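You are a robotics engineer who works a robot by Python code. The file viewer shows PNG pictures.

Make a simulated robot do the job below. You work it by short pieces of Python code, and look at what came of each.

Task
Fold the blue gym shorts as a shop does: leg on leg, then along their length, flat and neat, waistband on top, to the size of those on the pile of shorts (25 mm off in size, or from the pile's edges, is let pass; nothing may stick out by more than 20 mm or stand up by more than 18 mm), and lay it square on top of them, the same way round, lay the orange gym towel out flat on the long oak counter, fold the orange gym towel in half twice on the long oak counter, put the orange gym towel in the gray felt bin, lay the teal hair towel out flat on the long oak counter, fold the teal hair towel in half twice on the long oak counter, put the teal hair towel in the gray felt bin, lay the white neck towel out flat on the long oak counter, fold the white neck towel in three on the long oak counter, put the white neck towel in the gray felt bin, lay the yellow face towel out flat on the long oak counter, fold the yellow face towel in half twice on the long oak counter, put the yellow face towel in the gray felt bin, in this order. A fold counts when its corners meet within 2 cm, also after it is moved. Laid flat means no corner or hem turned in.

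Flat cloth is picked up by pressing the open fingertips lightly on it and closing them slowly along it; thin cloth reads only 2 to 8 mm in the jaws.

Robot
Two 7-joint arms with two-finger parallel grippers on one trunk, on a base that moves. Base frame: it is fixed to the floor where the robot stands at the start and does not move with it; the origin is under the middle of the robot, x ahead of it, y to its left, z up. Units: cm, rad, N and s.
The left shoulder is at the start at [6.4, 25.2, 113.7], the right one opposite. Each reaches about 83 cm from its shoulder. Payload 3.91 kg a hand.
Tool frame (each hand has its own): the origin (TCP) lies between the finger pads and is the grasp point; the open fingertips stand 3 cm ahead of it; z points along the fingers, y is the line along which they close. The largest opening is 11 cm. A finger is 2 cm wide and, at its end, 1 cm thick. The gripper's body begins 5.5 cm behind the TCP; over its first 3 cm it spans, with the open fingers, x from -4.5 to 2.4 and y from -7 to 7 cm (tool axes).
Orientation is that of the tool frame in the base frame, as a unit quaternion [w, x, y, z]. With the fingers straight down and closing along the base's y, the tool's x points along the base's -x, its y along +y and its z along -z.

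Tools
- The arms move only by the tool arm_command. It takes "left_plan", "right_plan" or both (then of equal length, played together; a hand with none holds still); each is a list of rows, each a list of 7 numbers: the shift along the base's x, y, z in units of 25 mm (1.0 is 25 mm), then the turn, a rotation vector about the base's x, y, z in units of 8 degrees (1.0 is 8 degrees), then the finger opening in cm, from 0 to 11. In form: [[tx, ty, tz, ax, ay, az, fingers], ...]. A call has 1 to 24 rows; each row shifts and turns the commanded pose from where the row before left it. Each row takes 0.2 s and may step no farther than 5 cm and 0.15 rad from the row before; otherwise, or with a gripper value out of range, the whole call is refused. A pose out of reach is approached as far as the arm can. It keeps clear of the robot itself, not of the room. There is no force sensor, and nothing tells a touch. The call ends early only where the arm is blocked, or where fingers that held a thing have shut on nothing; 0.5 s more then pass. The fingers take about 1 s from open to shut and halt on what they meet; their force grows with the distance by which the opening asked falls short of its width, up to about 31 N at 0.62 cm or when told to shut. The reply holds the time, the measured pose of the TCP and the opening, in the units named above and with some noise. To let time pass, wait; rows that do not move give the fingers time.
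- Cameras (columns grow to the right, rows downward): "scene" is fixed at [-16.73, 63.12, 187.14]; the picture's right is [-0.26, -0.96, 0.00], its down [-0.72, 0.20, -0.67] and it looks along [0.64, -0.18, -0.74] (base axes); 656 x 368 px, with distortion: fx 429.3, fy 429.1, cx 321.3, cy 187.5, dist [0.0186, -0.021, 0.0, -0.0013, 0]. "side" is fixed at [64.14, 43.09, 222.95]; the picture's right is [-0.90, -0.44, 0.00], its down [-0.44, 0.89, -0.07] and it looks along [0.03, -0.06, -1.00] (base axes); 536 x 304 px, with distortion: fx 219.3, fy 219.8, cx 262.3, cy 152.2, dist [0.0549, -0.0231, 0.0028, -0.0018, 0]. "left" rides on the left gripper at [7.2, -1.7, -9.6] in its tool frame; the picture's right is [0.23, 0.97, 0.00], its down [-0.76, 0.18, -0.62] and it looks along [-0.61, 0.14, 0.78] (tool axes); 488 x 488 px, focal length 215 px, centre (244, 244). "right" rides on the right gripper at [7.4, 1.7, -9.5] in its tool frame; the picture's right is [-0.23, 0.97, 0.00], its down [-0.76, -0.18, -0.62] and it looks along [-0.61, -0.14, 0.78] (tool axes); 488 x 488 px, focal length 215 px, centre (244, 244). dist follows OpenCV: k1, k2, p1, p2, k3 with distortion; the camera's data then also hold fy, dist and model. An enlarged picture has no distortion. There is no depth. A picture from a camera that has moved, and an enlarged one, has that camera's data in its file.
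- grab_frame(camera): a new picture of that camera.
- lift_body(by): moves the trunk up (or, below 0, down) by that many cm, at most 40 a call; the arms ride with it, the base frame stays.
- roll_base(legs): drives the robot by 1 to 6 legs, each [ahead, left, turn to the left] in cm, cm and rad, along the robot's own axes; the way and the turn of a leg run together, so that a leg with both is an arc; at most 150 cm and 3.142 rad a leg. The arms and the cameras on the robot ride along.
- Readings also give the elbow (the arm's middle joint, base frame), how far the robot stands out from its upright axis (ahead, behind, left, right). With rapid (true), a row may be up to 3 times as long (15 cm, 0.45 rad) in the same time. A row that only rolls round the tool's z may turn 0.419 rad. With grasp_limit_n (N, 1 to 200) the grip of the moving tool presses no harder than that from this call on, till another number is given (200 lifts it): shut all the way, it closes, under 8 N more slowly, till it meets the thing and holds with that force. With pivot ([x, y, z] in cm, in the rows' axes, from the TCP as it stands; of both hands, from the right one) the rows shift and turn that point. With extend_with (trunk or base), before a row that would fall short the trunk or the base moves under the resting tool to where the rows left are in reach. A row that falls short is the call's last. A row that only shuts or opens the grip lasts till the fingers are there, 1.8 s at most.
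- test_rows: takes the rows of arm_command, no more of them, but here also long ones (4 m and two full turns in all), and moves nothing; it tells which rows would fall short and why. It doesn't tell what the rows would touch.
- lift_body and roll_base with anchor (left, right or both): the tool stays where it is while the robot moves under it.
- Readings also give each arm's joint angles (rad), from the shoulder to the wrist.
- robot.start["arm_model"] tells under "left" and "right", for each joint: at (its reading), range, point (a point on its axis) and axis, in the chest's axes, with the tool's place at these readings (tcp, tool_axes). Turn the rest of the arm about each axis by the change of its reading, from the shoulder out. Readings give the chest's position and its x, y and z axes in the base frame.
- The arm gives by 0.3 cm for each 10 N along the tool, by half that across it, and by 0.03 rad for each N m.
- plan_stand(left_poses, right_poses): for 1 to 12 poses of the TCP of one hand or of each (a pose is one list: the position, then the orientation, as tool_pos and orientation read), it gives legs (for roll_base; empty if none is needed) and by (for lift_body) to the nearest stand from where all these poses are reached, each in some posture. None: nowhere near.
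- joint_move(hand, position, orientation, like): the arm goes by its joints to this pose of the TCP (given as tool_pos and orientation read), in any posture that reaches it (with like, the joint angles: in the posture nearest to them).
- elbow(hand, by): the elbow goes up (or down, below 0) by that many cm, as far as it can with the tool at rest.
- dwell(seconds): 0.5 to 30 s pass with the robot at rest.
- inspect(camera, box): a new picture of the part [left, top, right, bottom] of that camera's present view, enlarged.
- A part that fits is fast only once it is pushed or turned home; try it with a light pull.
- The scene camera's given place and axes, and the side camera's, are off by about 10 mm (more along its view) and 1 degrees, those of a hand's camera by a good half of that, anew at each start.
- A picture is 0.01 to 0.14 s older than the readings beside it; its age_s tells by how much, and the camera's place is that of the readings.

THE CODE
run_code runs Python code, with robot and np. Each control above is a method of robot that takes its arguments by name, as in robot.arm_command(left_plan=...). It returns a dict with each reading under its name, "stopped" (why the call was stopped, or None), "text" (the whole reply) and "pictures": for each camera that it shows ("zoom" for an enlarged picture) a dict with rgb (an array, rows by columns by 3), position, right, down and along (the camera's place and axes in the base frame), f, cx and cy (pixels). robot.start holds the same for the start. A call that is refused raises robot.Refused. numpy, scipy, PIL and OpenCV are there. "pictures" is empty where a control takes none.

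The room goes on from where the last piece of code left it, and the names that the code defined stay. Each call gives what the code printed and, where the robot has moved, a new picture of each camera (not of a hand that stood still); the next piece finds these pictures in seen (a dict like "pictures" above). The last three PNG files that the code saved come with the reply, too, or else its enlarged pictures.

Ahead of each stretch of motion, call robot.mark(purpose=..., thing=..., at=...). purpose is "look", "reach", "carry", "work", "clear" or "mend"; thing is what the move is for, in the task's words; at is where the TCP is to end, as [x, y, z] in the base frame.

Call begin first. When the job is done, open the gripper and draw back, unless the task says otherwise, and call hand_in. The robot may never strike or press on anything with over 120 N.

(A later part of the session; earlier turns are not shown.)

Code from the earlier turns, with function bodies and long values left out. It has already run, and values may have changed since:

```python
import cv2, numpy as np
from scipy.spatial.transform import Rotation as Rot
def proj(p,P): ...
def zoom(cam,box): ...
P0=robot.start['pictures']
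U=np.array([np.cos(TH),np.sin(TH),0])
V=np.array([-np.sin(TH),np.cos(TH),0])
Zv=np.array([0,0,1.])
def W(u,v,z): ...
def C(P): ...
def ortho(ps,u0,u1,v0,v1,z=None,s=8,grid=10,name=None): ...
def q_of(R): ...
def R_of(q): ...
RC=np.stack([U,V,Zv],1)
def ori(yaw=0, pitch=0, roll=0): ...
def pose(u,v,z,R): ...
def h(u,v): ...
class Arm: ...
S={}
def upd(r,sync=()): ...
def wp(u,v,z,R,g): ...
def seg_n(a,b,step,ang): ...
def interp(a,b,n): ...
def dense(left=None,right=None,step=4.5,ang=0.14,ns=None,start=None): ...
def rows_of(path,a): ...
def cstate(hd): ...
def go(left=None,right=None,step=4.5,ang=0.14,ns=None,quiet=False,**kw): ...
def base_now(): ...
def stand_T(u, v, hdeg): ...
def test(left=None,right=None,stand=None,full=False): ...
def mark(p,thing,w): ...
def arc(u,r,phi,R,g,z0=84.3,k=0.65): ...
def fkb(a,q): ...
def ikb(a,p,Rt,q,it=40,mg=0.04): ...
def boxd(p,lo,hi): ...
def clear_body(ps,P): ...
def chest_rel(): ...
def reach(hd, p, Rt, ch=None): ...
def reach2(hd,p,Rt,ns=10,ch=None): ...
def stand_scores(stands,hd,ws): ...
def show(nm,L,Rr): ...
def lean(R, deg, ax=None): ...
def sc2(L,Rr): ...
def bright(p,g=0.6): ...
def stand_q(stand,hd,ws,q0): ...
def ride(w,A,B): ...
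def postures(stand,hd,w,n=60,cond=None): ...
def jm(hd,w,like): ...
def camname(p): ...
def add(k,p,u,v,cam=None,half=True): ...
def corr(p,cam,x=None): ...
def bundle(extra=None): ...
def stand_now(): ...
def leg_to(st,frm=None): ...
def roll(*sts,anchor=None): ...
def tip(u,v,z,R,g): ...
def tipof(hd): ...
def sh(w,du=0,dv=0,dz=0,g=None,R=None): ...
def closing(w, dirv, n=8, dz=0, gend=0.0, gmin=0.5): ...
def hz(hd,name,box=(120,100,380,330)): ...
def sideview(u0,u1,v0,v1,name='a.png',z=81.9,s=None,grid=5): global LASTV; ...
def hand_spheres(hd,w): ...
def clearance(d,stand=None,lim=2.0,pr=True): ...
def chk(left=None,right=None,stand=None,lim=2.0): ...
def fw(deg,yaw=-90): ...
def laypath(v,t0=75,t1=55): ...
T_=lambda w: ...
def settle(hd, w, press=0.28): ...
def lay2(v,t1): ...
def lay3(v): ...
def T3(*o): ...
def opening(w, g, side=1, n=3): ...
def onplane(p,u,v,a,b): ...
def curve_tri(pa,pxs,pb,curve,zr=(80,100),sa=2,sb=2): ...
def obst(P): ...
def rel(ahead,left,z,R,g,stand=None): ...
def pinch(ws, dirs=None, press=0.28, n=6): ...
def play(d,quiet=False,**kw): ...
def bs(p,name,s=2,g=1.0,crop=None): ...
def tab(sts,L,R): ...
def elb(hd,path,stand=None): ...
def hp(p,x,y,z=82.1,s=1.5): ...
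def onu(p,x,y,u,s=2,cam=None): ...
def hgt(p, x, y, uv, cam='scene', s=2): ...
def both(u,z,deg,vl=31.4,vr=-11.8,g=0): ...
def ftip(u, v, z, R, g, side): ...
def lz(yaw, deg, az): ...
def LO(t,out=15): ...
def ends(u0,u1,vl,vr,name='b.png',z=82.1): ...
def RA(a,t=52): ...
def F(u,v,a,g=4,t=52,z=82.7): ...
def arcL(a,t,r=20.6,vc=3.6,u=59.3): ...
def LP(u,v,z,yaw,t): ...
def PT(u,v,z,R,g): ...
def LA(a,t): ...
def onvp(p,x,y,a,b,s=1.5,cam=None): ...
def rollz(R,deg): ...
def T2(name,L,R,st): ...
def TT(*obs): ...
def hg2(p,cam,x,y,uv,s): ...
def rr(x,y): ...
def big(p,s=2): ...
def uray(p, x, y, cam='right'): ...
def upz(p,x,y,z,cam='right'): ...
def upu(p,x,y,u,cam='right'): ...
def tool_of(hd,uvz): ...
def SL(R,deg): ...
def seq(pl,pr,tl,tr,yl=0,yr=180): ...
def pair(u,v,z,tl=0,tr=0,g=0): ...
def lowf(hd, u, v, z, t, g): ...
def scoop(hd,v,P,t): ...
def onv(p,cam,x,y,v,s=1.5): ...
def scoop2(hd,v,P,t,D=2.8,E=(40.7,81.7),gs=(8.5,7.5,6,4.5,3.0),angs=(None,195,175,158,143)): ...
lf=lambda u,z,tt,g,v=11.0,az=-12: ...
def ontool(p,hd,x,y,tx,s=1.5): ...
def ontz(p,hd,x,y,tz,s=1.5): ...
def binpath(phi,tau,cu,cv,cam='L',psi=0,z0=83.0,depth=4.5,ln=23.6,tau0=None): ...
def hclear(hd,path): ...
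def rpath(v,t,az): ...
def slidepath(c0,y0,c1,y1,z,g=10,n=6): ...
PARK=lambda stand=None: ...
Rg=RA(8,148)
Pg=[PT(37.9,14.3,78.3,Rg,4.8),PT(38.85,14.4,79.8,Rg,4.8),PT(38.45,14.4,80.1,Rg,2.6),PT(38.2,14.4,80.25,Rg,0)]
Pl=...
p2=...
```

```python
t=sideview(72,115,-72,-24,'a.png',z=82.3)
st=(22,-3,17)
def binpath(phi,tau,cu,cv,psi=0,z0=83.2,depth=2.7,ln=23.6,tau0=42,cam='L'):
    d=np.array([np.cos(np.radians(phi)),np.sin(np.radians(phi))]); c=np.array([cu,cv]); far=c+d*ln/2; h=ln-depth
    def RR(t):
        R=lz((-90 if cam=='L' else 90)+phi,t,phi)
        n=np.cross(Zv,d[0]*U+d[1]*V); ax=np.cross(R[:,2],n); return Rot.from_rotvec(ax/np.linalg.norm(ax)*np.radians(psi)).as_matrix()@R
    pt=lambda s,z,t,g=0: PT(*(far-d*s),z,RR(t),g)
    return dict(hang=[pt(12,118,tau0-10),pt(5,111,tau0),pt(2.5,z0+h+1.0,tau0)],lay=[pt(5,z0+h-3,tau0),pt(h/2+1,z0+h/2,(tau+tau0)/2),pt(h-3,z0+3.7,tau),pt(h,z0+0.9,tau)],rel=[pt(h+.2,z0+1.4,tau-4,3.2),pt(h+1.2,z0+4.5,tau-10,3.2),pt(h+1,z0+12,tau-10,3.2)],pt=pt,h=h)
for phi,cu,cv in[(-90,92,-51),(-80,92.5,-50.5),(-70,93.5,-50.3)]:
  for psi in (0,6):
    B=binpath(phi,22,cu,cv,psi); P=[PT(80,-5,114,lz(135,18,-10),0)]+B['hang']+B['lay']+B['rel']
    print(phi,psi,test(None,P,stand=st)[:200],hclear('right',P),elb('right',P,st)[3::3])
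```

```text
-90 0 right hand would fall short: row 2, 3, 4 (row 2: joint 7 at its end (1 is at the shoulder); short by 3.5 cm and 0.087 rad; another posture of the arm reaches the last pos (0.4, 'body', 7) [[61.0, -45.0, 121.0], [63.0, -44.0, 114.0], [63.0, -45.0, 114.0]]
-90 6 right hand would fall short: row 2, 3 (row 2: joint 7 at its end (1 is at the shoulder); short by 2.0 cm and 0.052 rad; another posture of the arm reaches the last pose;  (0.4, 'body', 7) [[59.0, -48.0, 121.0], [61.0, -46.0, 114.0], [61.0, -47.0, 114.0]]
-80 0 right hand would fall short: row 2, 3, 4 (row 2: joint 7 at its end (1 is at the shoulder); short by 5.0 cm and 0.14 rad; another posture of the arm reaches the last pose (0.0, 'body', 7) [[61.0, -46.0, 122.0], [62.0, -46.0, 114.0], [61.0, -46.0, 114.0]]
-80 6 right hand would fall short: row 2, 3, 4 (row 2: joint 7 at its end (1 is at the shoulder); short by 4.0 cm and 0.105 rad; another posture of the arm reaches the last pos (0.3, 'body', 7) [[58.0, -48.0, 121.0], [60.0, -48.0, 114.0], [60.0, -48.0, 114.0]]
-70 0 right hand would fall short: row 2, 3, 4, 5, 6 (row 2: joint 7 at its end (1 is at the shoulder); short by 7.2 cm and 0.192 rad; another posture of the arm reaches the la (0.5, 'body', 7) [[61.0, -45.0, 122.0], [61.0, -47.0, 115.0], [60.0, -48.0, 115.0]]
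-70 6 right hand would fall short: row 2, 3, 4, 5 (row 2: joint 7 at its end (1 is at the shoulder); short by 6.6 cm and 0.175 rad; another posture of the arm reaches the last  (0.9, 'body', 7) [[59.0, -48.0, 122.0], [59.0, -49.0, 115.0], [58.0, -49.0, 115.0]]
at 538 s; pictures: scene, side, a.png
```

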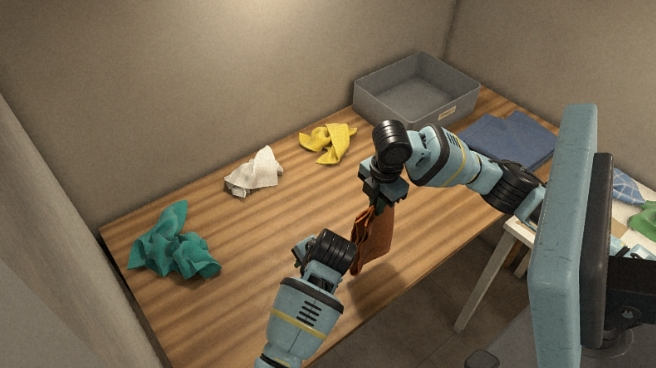

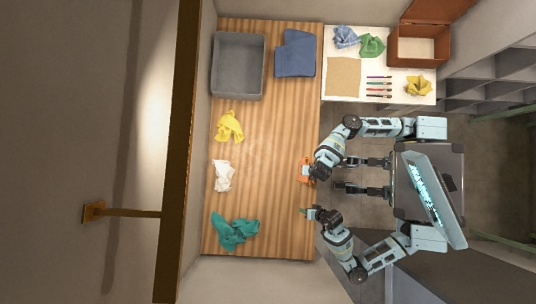

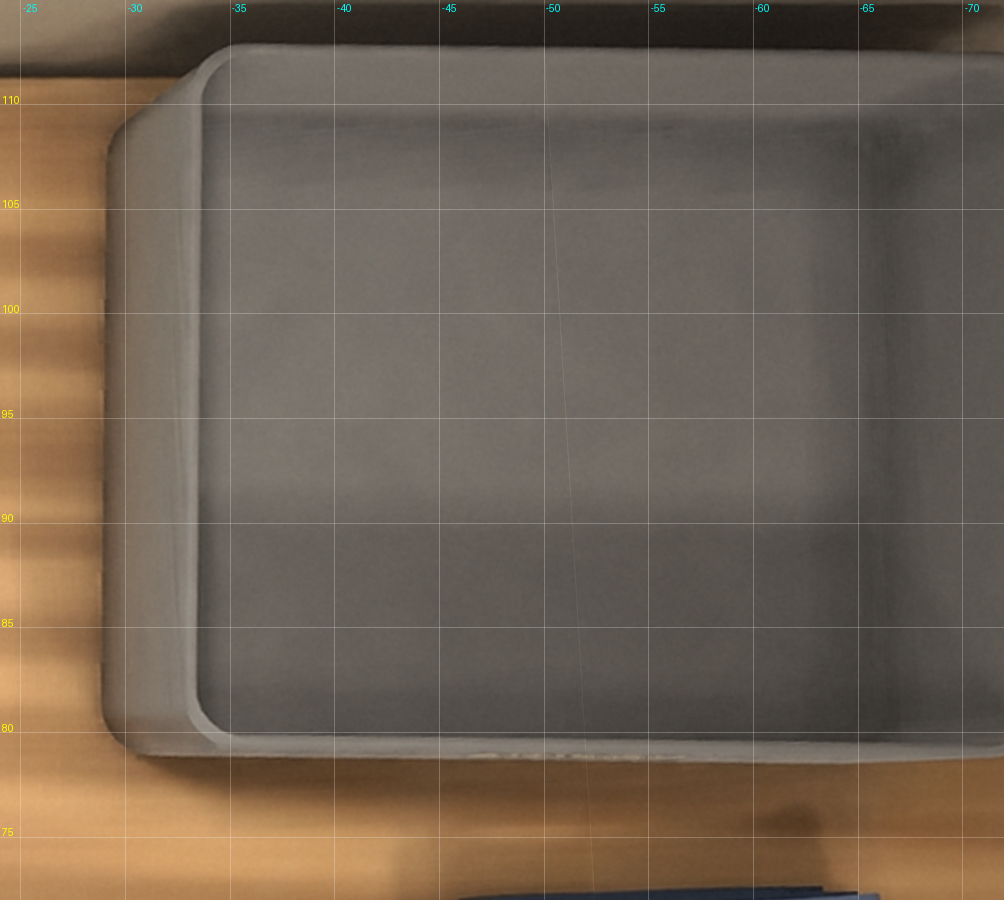

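```python
for st in [(22,-3,17),(22,-6,14)]:
 for phi,cu,cv in[(-90,89,-52.5),(-97,90,-52),(-104,91,-51.5)]:
  for psi,t0 in ((0,42),(8,42),(8,30),(14,35)):
    B=binpath(phi,22,cu,cv,psi,tau0=t0); P=[PT(80,-5,114,lz(135,18,-10),0)]+B['hang']+B['lay']+B['rel']
    r=test(None,P,stand=st)
    print(st,phi,psi,t0,r[28:140] if 'short' in r else 'OK',hclear('right',P))
```

```text
(22, -3, 17) -90 0 42  row 2, 3 (row 2: joint 7 at its end (1 is at the shoulder); short by 2.1 cm and 0.052 rad; another posture of t (1.9, 'body', 7)
(22, -3, 17) -90 8 42  row 2 (row 2: joint 1, 7 at its end (1 is at the shoulder); short by 0.6 cm and 0.017 rad; another posture of t (1.9, 'body', 7)
(22, -3, 17) -90 8 30  row 2, 3, 4 (row 2: joint 7 at its end (1 is at the shoulder); short by 2.2 cm and 0.035 rad; another posture o (1.9, 'body', 7)
(22, -3, 17) -90 14 35  row 2, 3 (row 2: joint 1, 7 at its end (1 is at the shoulder); short by 0.6 cm and 0.017 rad; another posture o (1.9, 'body', 7)
(22, -3, 17) -97 0 42  row 2, 3 (row 2: joint 7 at its end (1 is at the shoulder); short by 1.7 cm and 0.035 rad; another posture of t (1.3, 'body', 7)
(22, -3, 17) -97 8 42 OK (1.2, 'body', 7)
(22, -3, 17) -97 8 30  row 2, 3 (row 2: joint 7 at its end (1 is at the shoulder); short by 0.9 cm and 0.017 rad; another posture of t (1.2, 'body', 7)
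(22, -3, 17) -97 14 35 OK (1.2, 'body', 7)
(22, -3, 17) -104 0 42  row 2, 3 (row 2: joint 7 at its end (1 is at the shoulder); short by 2.3 cm and 0.035 rad; another posture of t (1.1, 'body', 7)
(22, -3, 17) -104 8 42 OK (0.7, 'body', 7)
(22, -3, 17) -104 8 30 OK (0.7, 'body', 7)
(22, -3, 17) -104 14 35 OK (0.5, 'body', 7)
(22, -6, 14) -90 0 42  row 2 (row 2: joint 7 at its end (1 is at the shoulder); short by 1.0 cm and 0.035 rad; another posture of the  (1.9, 'body', 7)
(22, -6, 14) -90 8 42 OK (1.9, 'body', 7)
(22, -6, 14) -90 8 30  row 2, 3 (row 2: joint 7 at its end (1 is at the shoulder); short by 0.9 cm and 0.017 rad; another posture of t (1.9, 'body', 7)
(22, -6, 14) -90 14 35 OK (1.9, 'body', 7)
(22, -6, 14) -97 0 42  row 2 (row 2: joint 7 at its end (1 is at the shoulder); short by 1.1 cm and 0.017 rad; another posture of the  (1.3, 'body', 7)
(22, -6, 14) -97 8 42 OK (1.2, 'body', 7)
(22, -6, 14) -97 8 30 OK (1.2, 'body', 7)
(22, -6, 14) -97 14 35 OK (1.2, 'body', 7)
(22, -6, 14) -104 0 42  row 2 (row 2: joint 7 at its end (1 is at the shoulder); short by 2.2 cm and 0.035 rad; another posture of the  (1.1, 'body', 7)
(22, -6, 14) -104 8 42 OK (0.7, 'body', 7)
(22, -6, 14) -104 8 30 OK (0.7, 'body', 7)
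(22, -6, 14) -104 14 35 OK (0.5, 'body', 7)
at 539 s; pictures: scene, side
```

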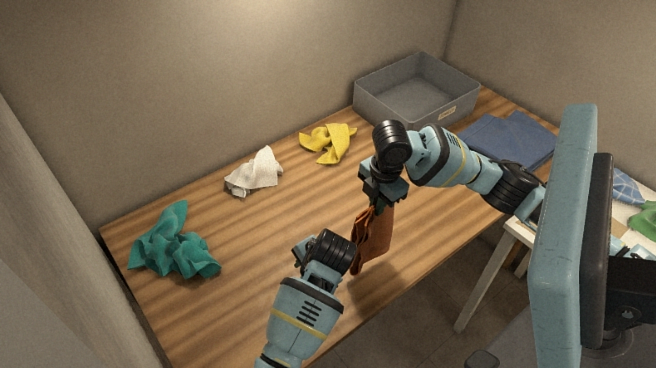

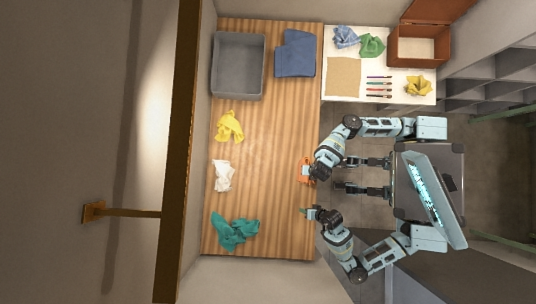

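```python
st=(22,-6,14)
B=binpath(-90,22,89,-52.5,8,tau0=42); B0=binpath(-90,22,89,-52.5,2,tau0=42)
mark('carry','orange gym towel',B0['lay'][-1])
roll(st)
H=[PT(81,-8,115,lz(130,14,-20),0),PT(88,-40,118.5,lz(165,28,-65),0),B['pt'](9,117,38),B['hang'][1],B['hang'][2]]
LY=[B['lay'][0],B['lay'][1],B0['lay'][2],B0['lay'][3]]
print(test(None,H+LY+B0['rel'])[:300]); print(clearance(dense(None,H+LY+B0['rel'],step=2.5),None,3))
```

```text
t 542.1 None stand (np.float64(21.82), np.float64(-6.32), np.float64(14.61)) chest [ 26.3  -4.7 114.3]
left uvz [ 71.14  27.14 102.7 ] g 4.03 err [0. 0. 0.] elbow [ 43.  46. 110.]
right uvz [ 77.39   6.98 110.12] g 0.96 err [0. 0. 0.] elbow [ 66. -19. 116.]
every row is in reach
CLOSE {('right', 'bin'): (1.9, 'body', 43)}
{('right', 'bin'): (1.9, 'body', 43)}
at 542 s; pictures: scene, right, left, side
```

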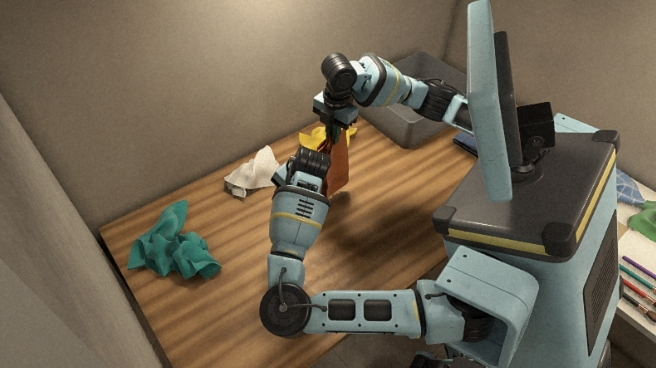

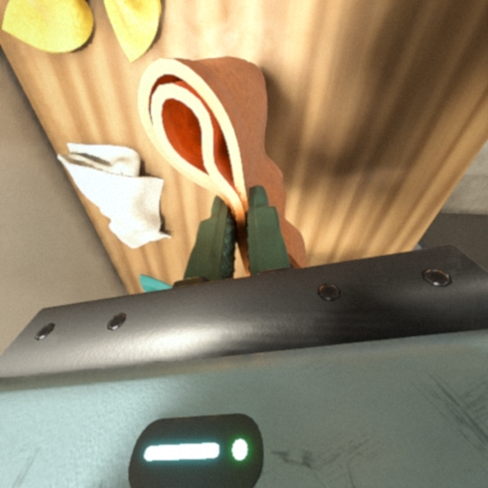

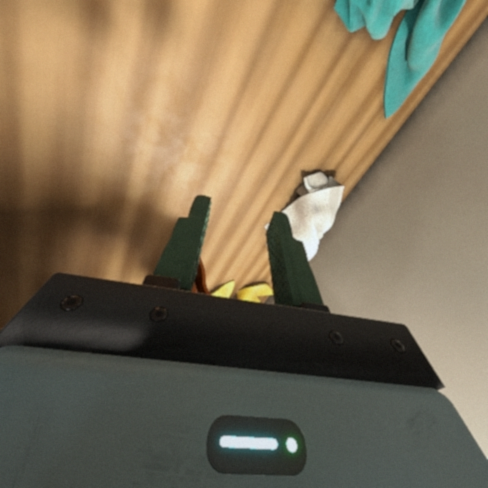

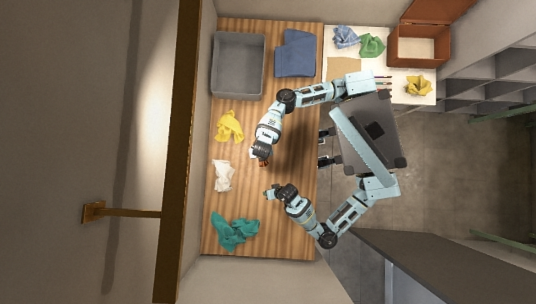

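```python
H=[PT(80,-6,117.5,lz(125,14,-20),0),PT(88,-40,119,lz(165,28,-65),0),B['pt'](11,117,36),B['pt'](7,108,40)]
if chk(None,H):
    go(None,H,step=[3.5,4,3,2.5])
    zr2=hz('right','a.png',(60,30,430,300))
    p2=zoom('scene',(340,20,490,150)); bs(p2,'b.png',2,1.4)
    t=sideview(72,115,-80,-24,'c.png',z=86)
```

```text
t 549.1 right uvz [ 88.65 -55.43 110.23] g 0.96 err [ 0.06 -0.04 -0.05] elbow [ 57. -52. 121.]
at 550 s; pictures: scene, right, side, a.png, b.png, c.png
```

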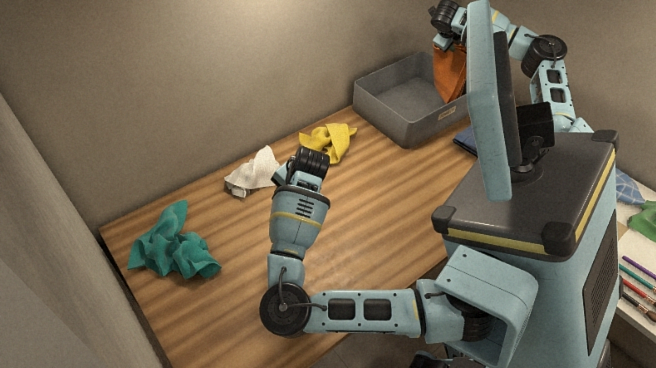

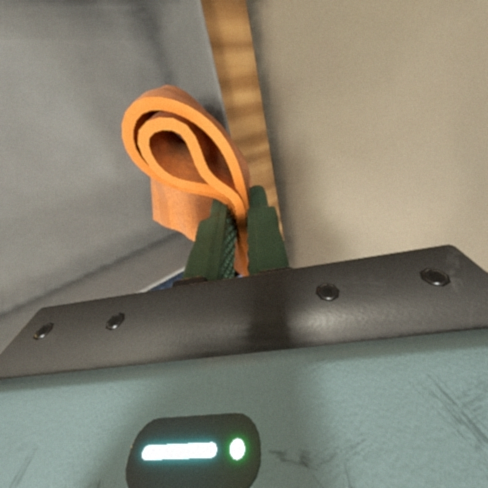

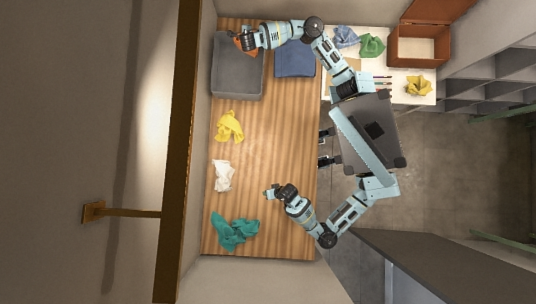

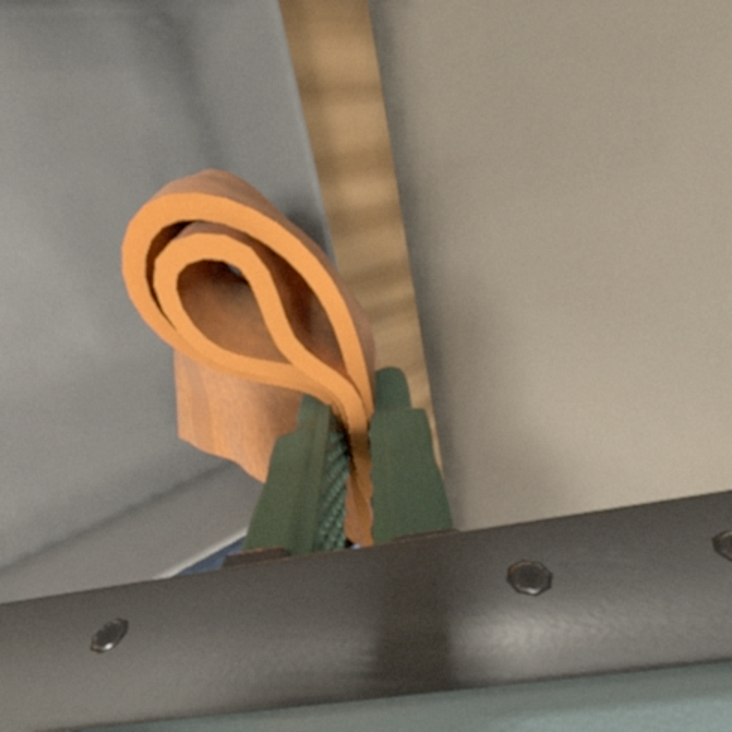

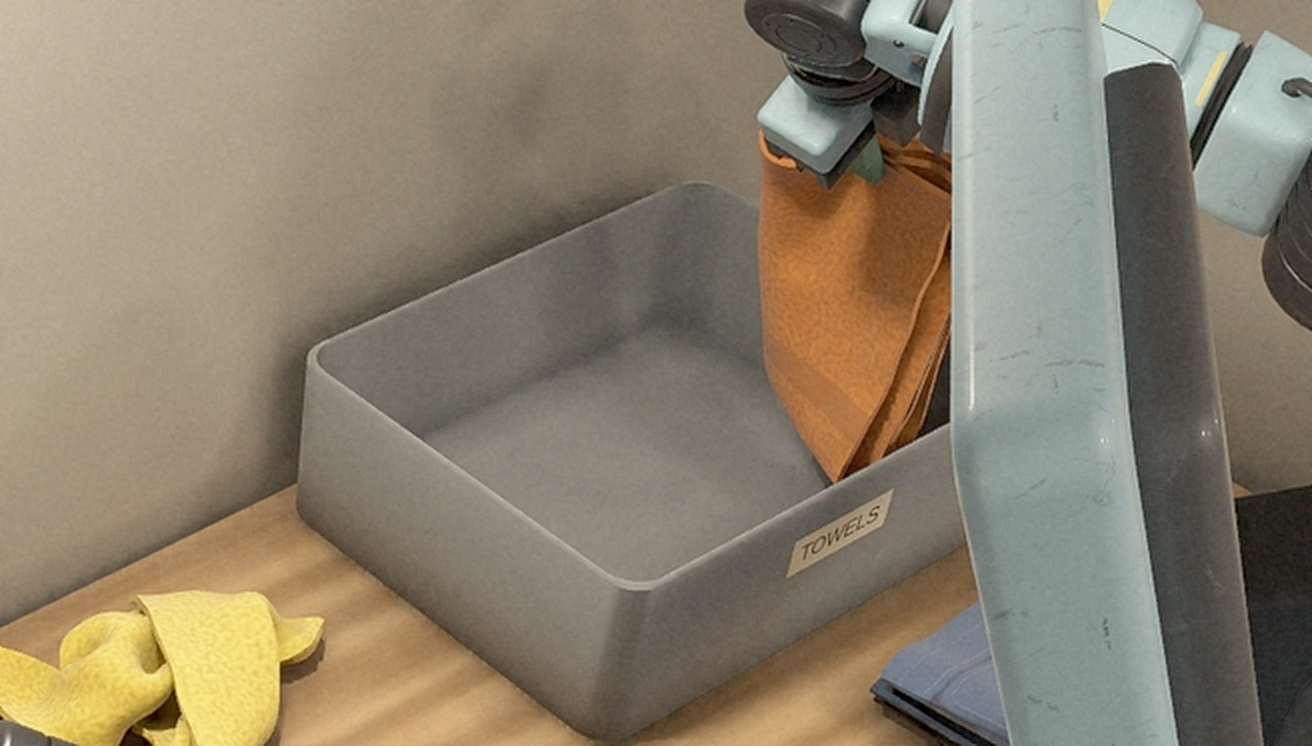

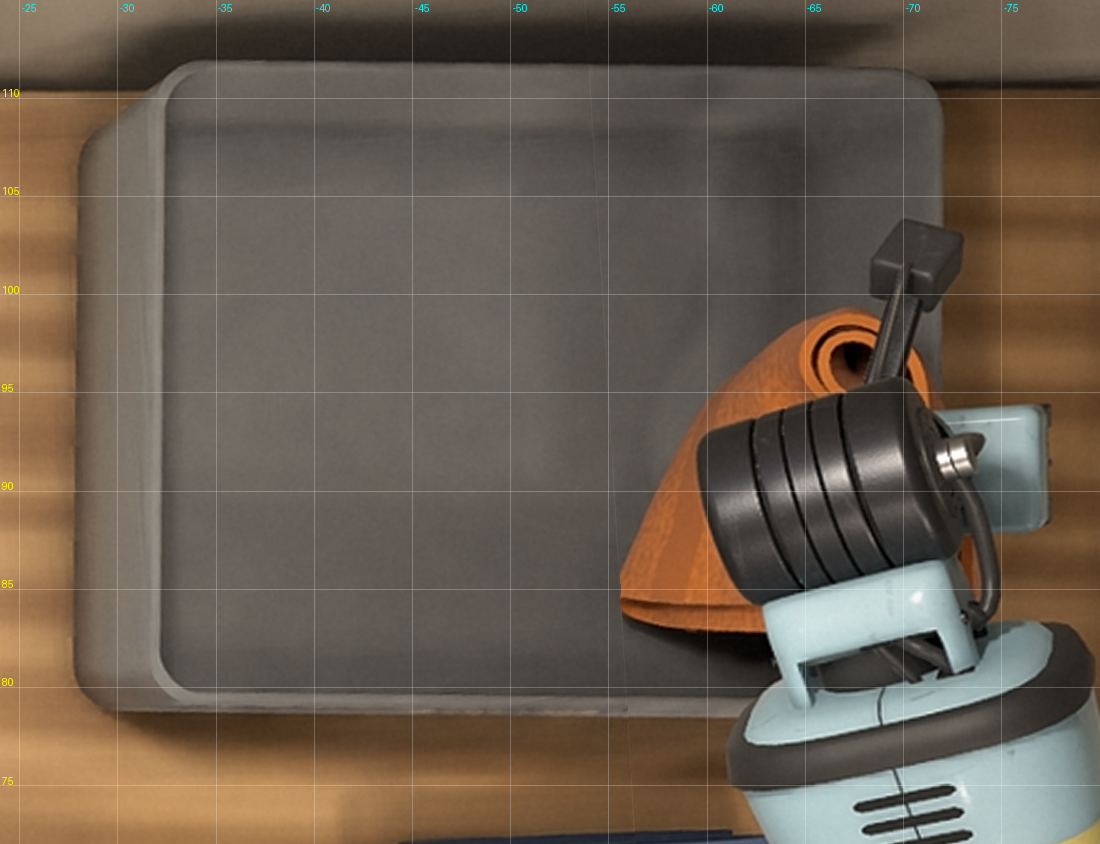

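```python
def RB(t,psi,phi=-90):
    R=lz(-90+phi,t,phi); d=np.cos(np.radians(phi))*U+np.sin(np.radians(phi))*V
    n=np.cross(Zv,d); ax=np.cross(R[:,2],n); return Rot.from_rotvec(ax/np.linalg.norm(ax)*np.radians(psi)).as_matrix()@R
print((RC.T@RB(0,10))[:,2], (RC.T@R_of(S['right_orientation']))[:,2])
for phi in(-90,-102):
  for t in (10,20,30):
    for psi in (0,8,16):
        r=test(None,[PT(88.5,-62.5,104.5,RB(t,psi,phi),0)]); print(phi,t,psi,r[28:130] if 'short' in r else 'OK')
print('tail',hg2(p2,'scene',838,483,(84.3,-55.6),2), S['trunk travel left (down, up)'])
```

```text
[ 1.73648178e-01  7.10399973e-18 -9.84807753e-01] [ 0.14146195 -0.63534367 -0.759162  ]
-90 10 0  row 1 (row 1: joint 7 at its end (1 is at the shoulder); short by 4.4 cm and 0.332 rad; another postu
-90 10 8  row 1 (row 1: joint 3, 7 at its end (1 is at the shoulder); short by 3.4 cm and 0.262 rad; another po
-90 10 16  row 1 (row 1: joint 1, 3, 7 at its end (1 is at the shoulder); short by 2.6 cm and 0.192 rad; another
-90 20 0  row 1 (row 1: joint 7 at its end (1 is at the shoulder); short by 3.2 cm and 0.175 rad; another postu
-90 20 8  row 1 (row 1: joint 7 at its end (1 is at the shoulder); short by 2.1 cm and 0.105 rad; another postu
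-90 20 16  row 1 (row 1: joint 1, 7 at its end (1 is at the shoulder); short by 0.8 cm and 0.052 rad; another po
-90 30 0  row 1 (row 1: joint 7 at its end (1 is at the shoulder); short by 1.6 cm and 0.052 rad; another postu
-90 30 8 OK
-90 30 16 OK
-102 10 0  row 1 (row 1: joint 7 at its end (1 is at the shoulder); short by 2.9 cm and 0.244 rad; another postu
-102 10 8  row 1 (row 1: joint 7 at its end (1 is at the shoulder); short by 0.5 cm and 0.052 rad; another postu
-102 10 16 OK
-102 20 0  row 1 (row 1: joint 7 at its end (1 is at the shoulder); short by 1.5 cm and 0.105 rad; another postu
-102 20 8 OK
-102 20 16 OK
-102 30 0 OK
-102 30 8 OK
-102 30 16 OK
tail (array([ 84.2, -55.2,  86.9]), 0.16) [-39.8, 11.7]
at 552 s; pictures: scene, side
```

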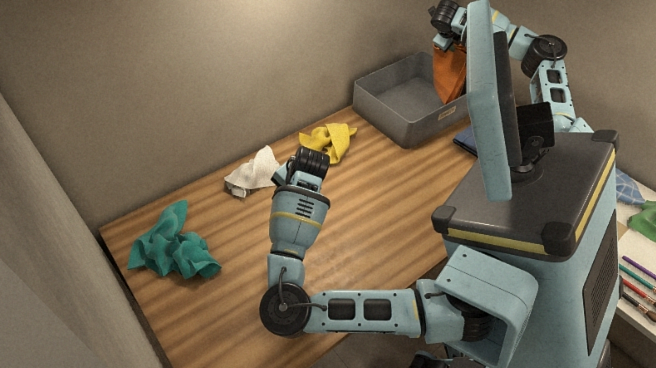

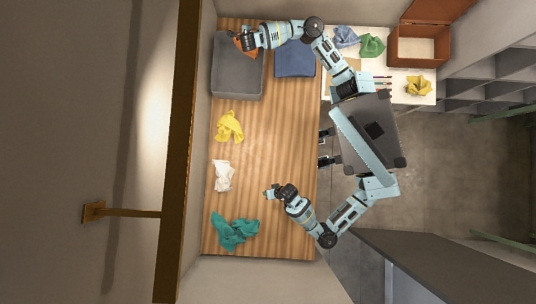

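```python
H=[PT(88.8,-62.3,105,RB(19,8,-104),0)]
if chk(None,H):
    go(None,H,step=1.2,ang=0.08)
    zr2=hz('right','a.png',(60,30,430,300))
    p2=zoom('scene',(340,20,490,150)); bs(p2,'b.png',2,1.4)
    t=sideview(72,115,-80,-24,'c.png',z=84)
```

```text
t 553.1 right uvz [ 88.74 -61.29 107.81] g 0.96 err [ 0.12 -0.03  0.  ] elbow [ 57. -52. 120.]
at 554 s; pictures: scene, right, side, a.png, b.png, c.png
```

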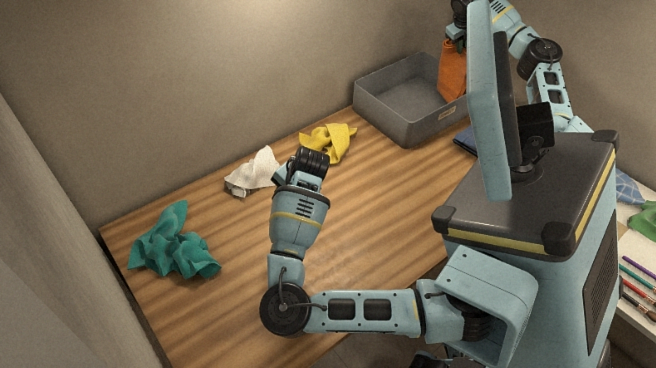

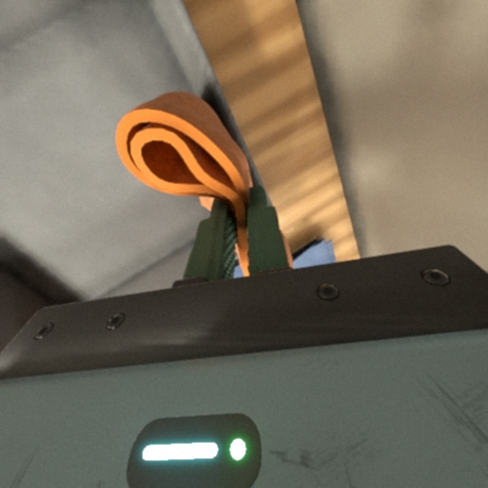

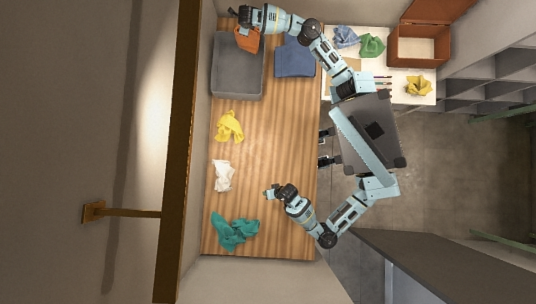

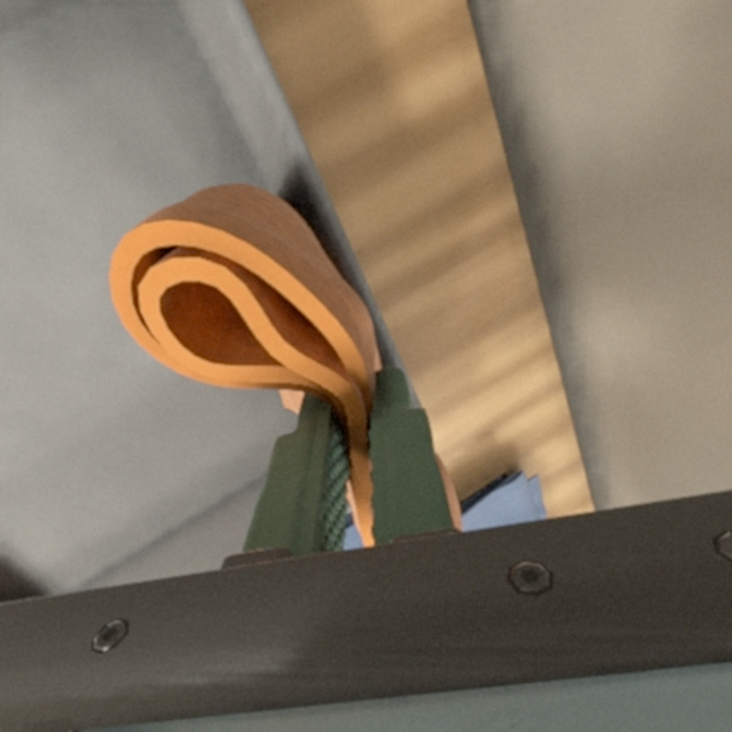

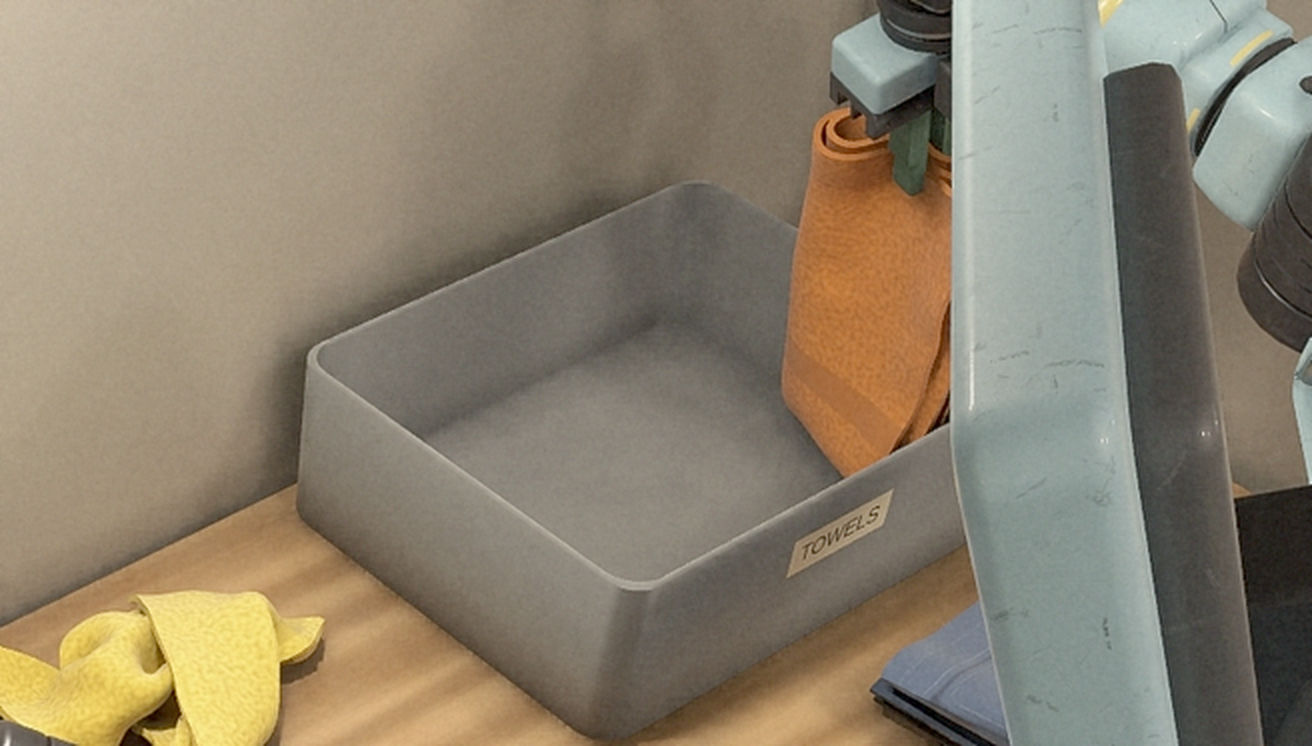

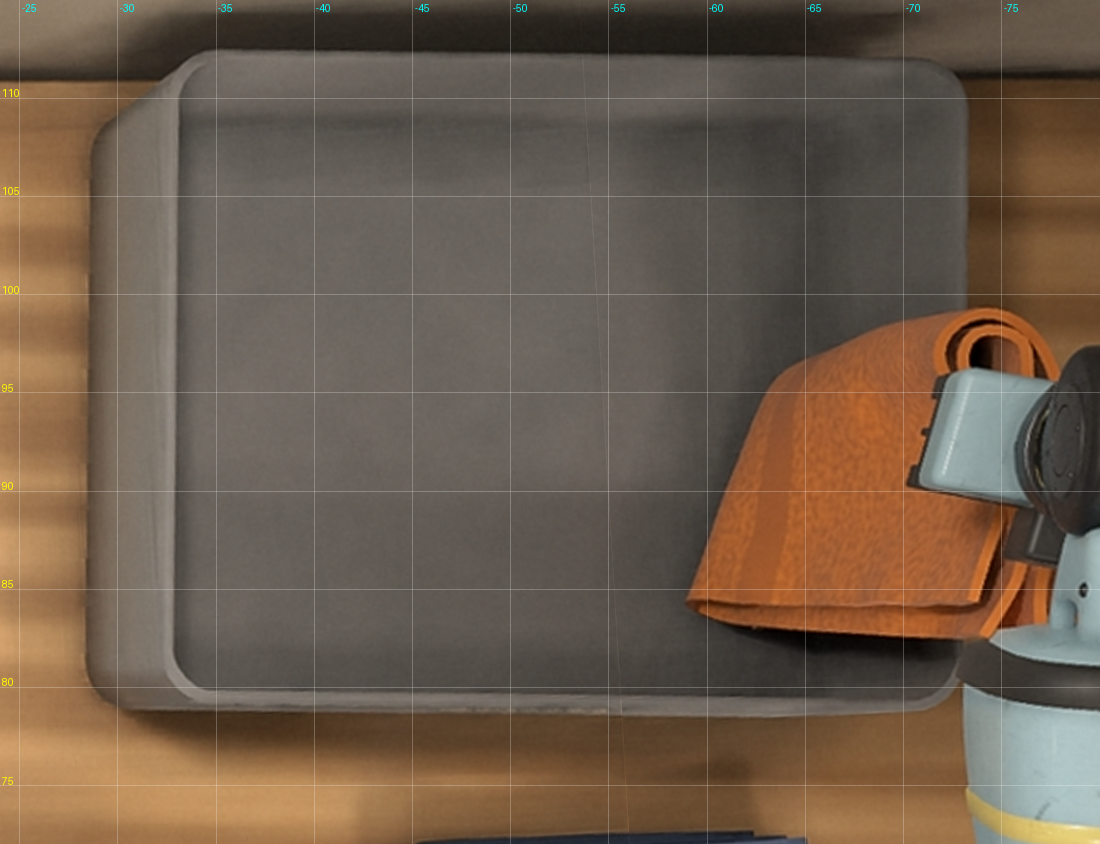

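```python
LY=[PT(88.8,-61.6,103.2,RB(20,8,-103),0),PT(88.8,-59,102.0,RB(24,7,-100),0),PT(88.8,-52,95,RB(26,5,-95),0),PT(88.8,-45,88,RB(20,3,-92),0)]
E=[PT(88.8,-41.8,84.4,RB(15,2,-90),0)]
if chk(None,LY+E):
    go(None,LY,step=[1,1,2,2])
    zr2=hz('right','a.png',(60,30,430,300))
    p2=zoom('scene',(340,20,490,150)); bs(p2,'b.png',2,1.4)
    t=sideview(72,115,-80,-24,'c.png',z=84)
```

```text
t 558.8 right uvz [ 88.79 -44.04  90.83] g 0.96 err [ 0.11 -0.07  0.01] elbow [ 60. -50. 116.]
at 559 s; pictures: scene, right, side, a.png, b.png, c.png
```

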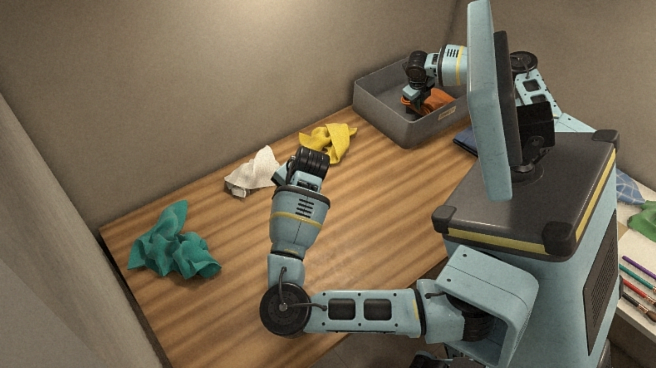

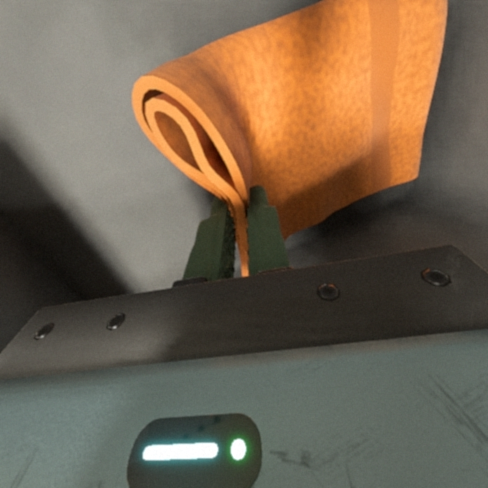

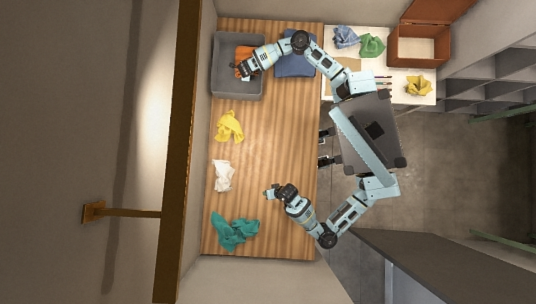

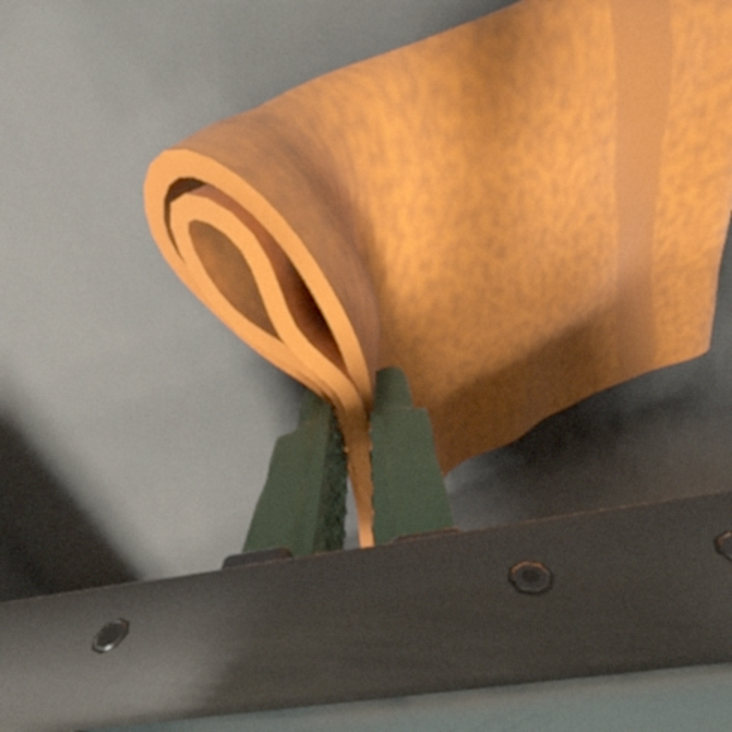

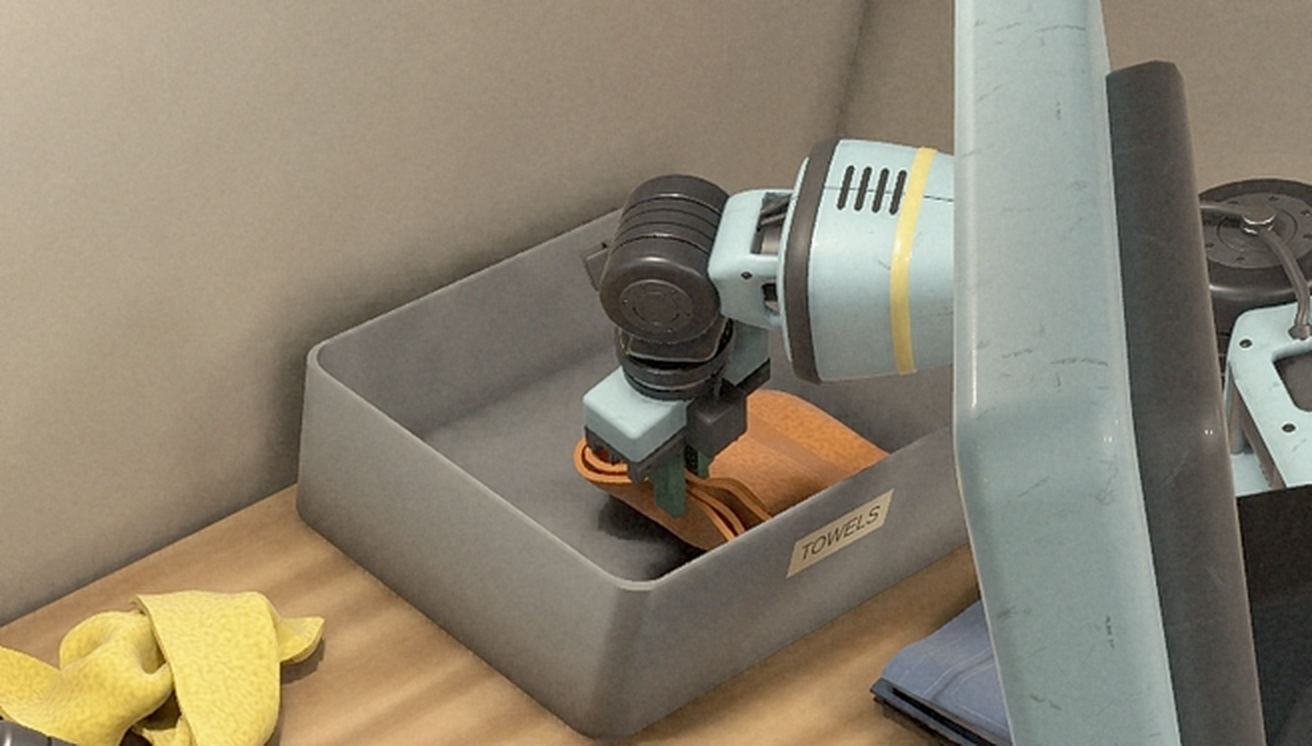

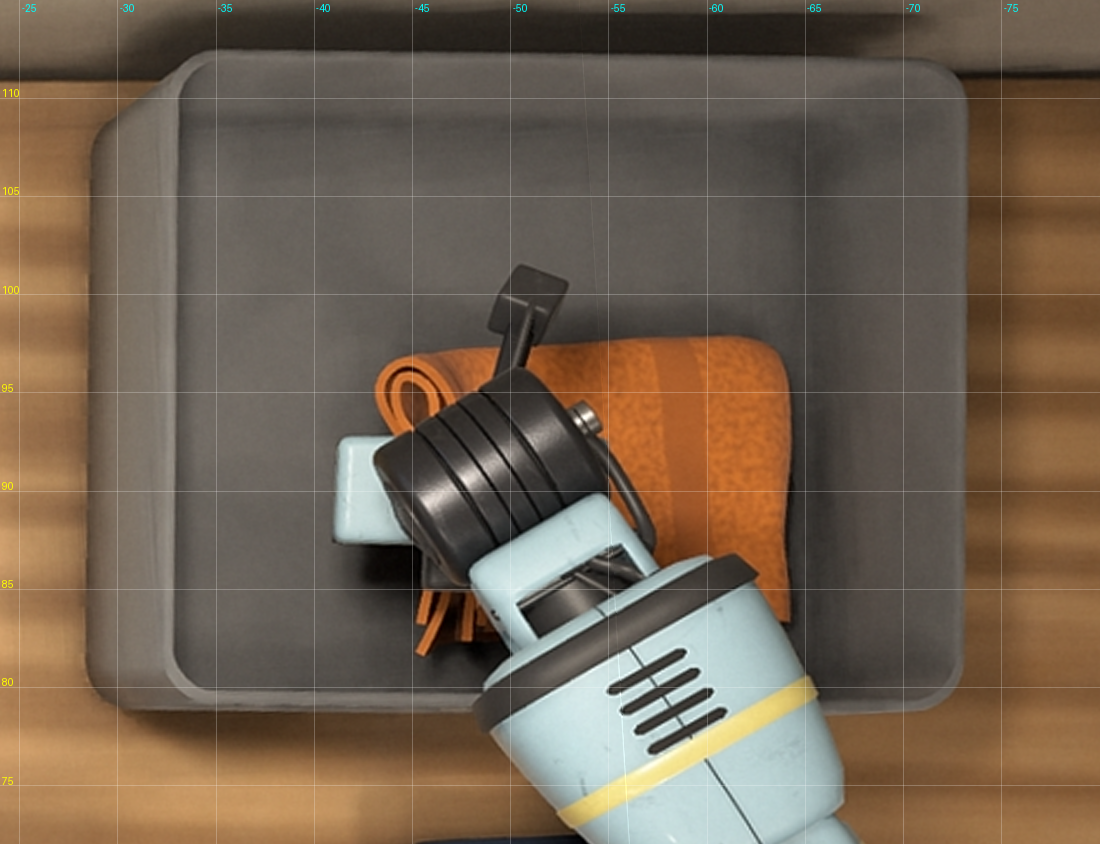

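```python
E=[PT(88.9,-42.6,84.7,RB(21,2,-90),0)]
RL=[ftip(88.9,-43.0,85.0,RB(17,2,-90),2.2,1),ftip(88.9,-43.0,85.1,RB(9,3,-90),4.8,1),ftip(88.9,-43.2,88,RB(8,4,-90),4.8,1)]
print(hclear('right',dense(None,E+RL,step=1)['right']))
if chk(None,E+RL):
    go(None,E,step=1.2)
    mark('clear','orange gym towel',RL[-1])
    go(None,RL,step=1.5,ns=[3,3,2])
    zr2=hz('right','a.png',(60,30,430,300))
    t=sideview(72,115,-80,-24,'c.png',z=83.5)
```

```text
(1.6, 'body', 4)
CLOSE {('right', 'bin'): (1.6, 'body', 1)}
t 560.2 right uvz [ 88.9  -41.7   87.55] g 0.97 err [ 0.1  -0.17  0.05] elbow [ 62. -48. 114.]
t 562.2 right uvz [ 88.73 -40.55  90.66] g 4.82 err [ 0.04 -0.15  0.03] elbow [ 60. -50. 115.]
at 562 s; pictures: scene, right, side, a.png, c.png
```

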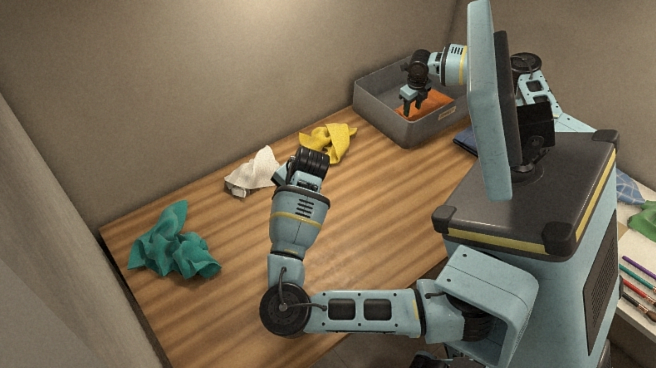

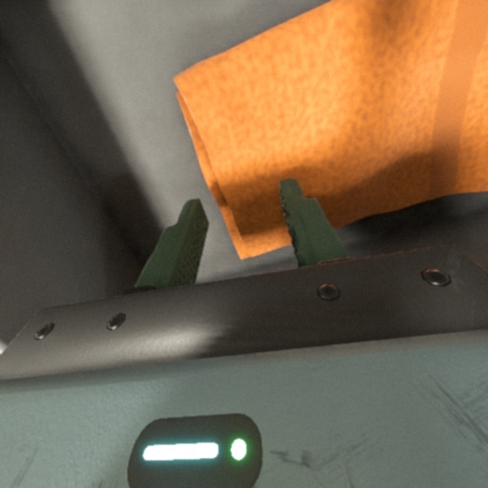

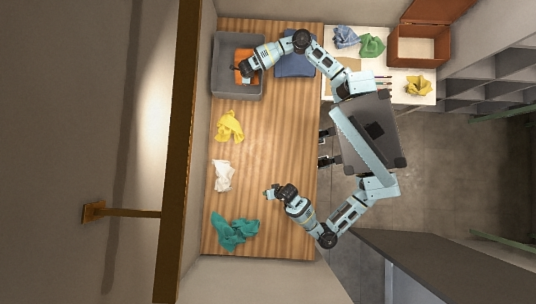

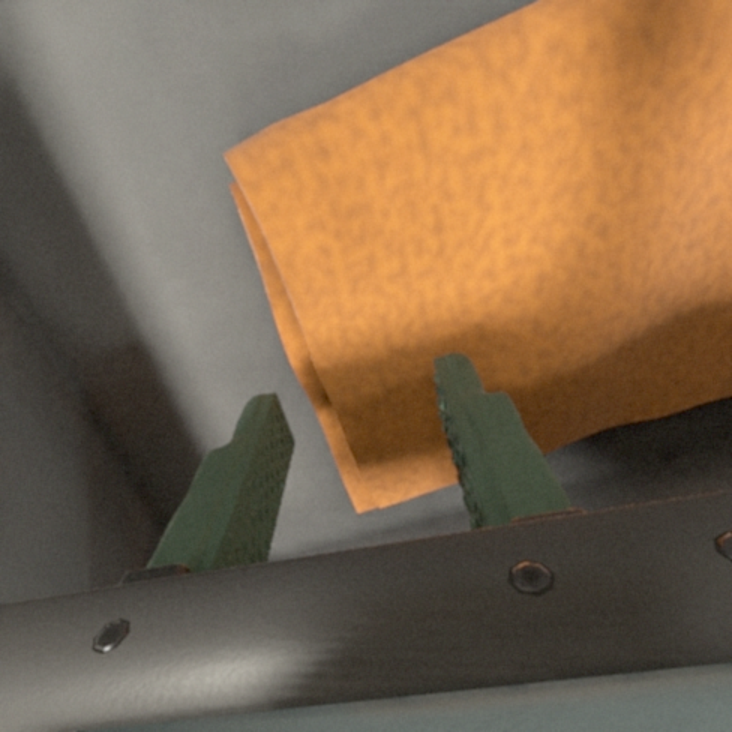

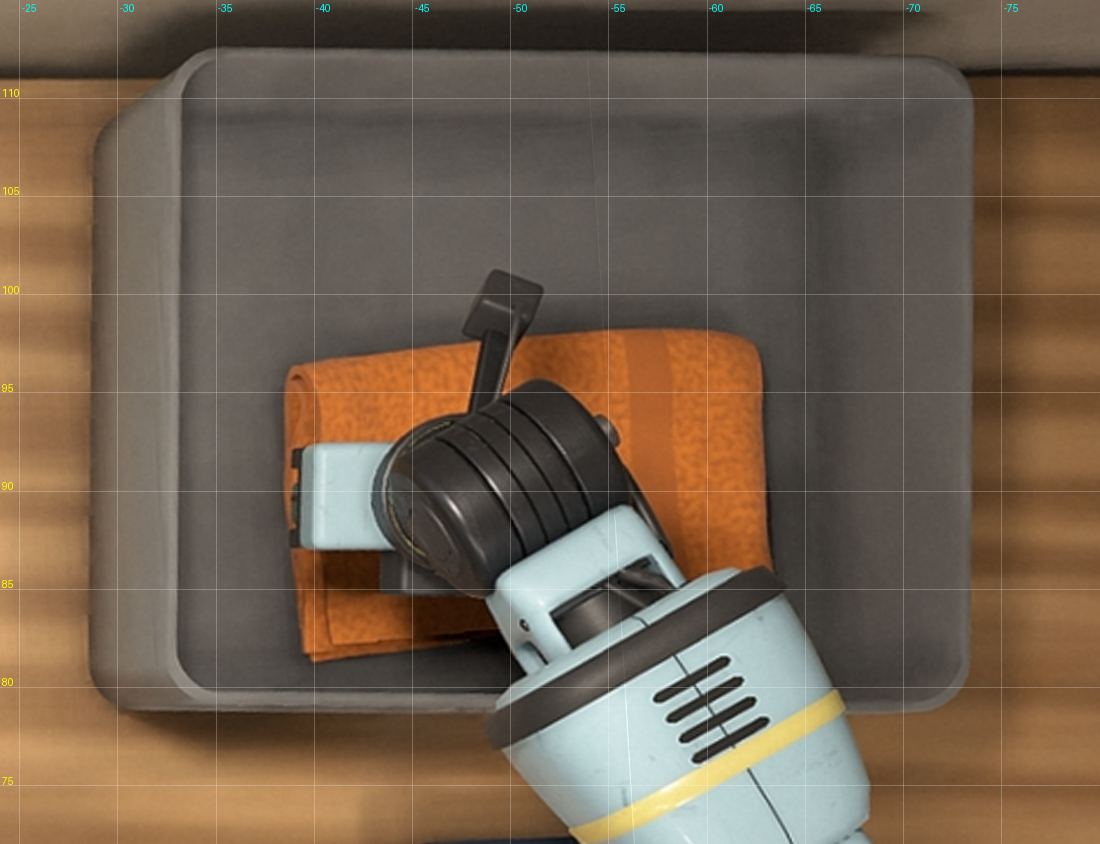

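```python
zr2=zoom('right',(210,215,290,285)); bs(zr2,'a.png',2,1.5)
cs=proj(P0['side'],np.array([W(82.5,-40,83)]))[0]; x,y=int(cs[0]),int(cs[1])
p4=corr(zoom('side',(x-10,y-8,x+10,y+8)),'side')
im=ortho([p4],78,88,-46,-35,z=83.2,s=80,grid=1,name='b.png')
```

```text
at 562 s; pictures: a.png, b.png
```

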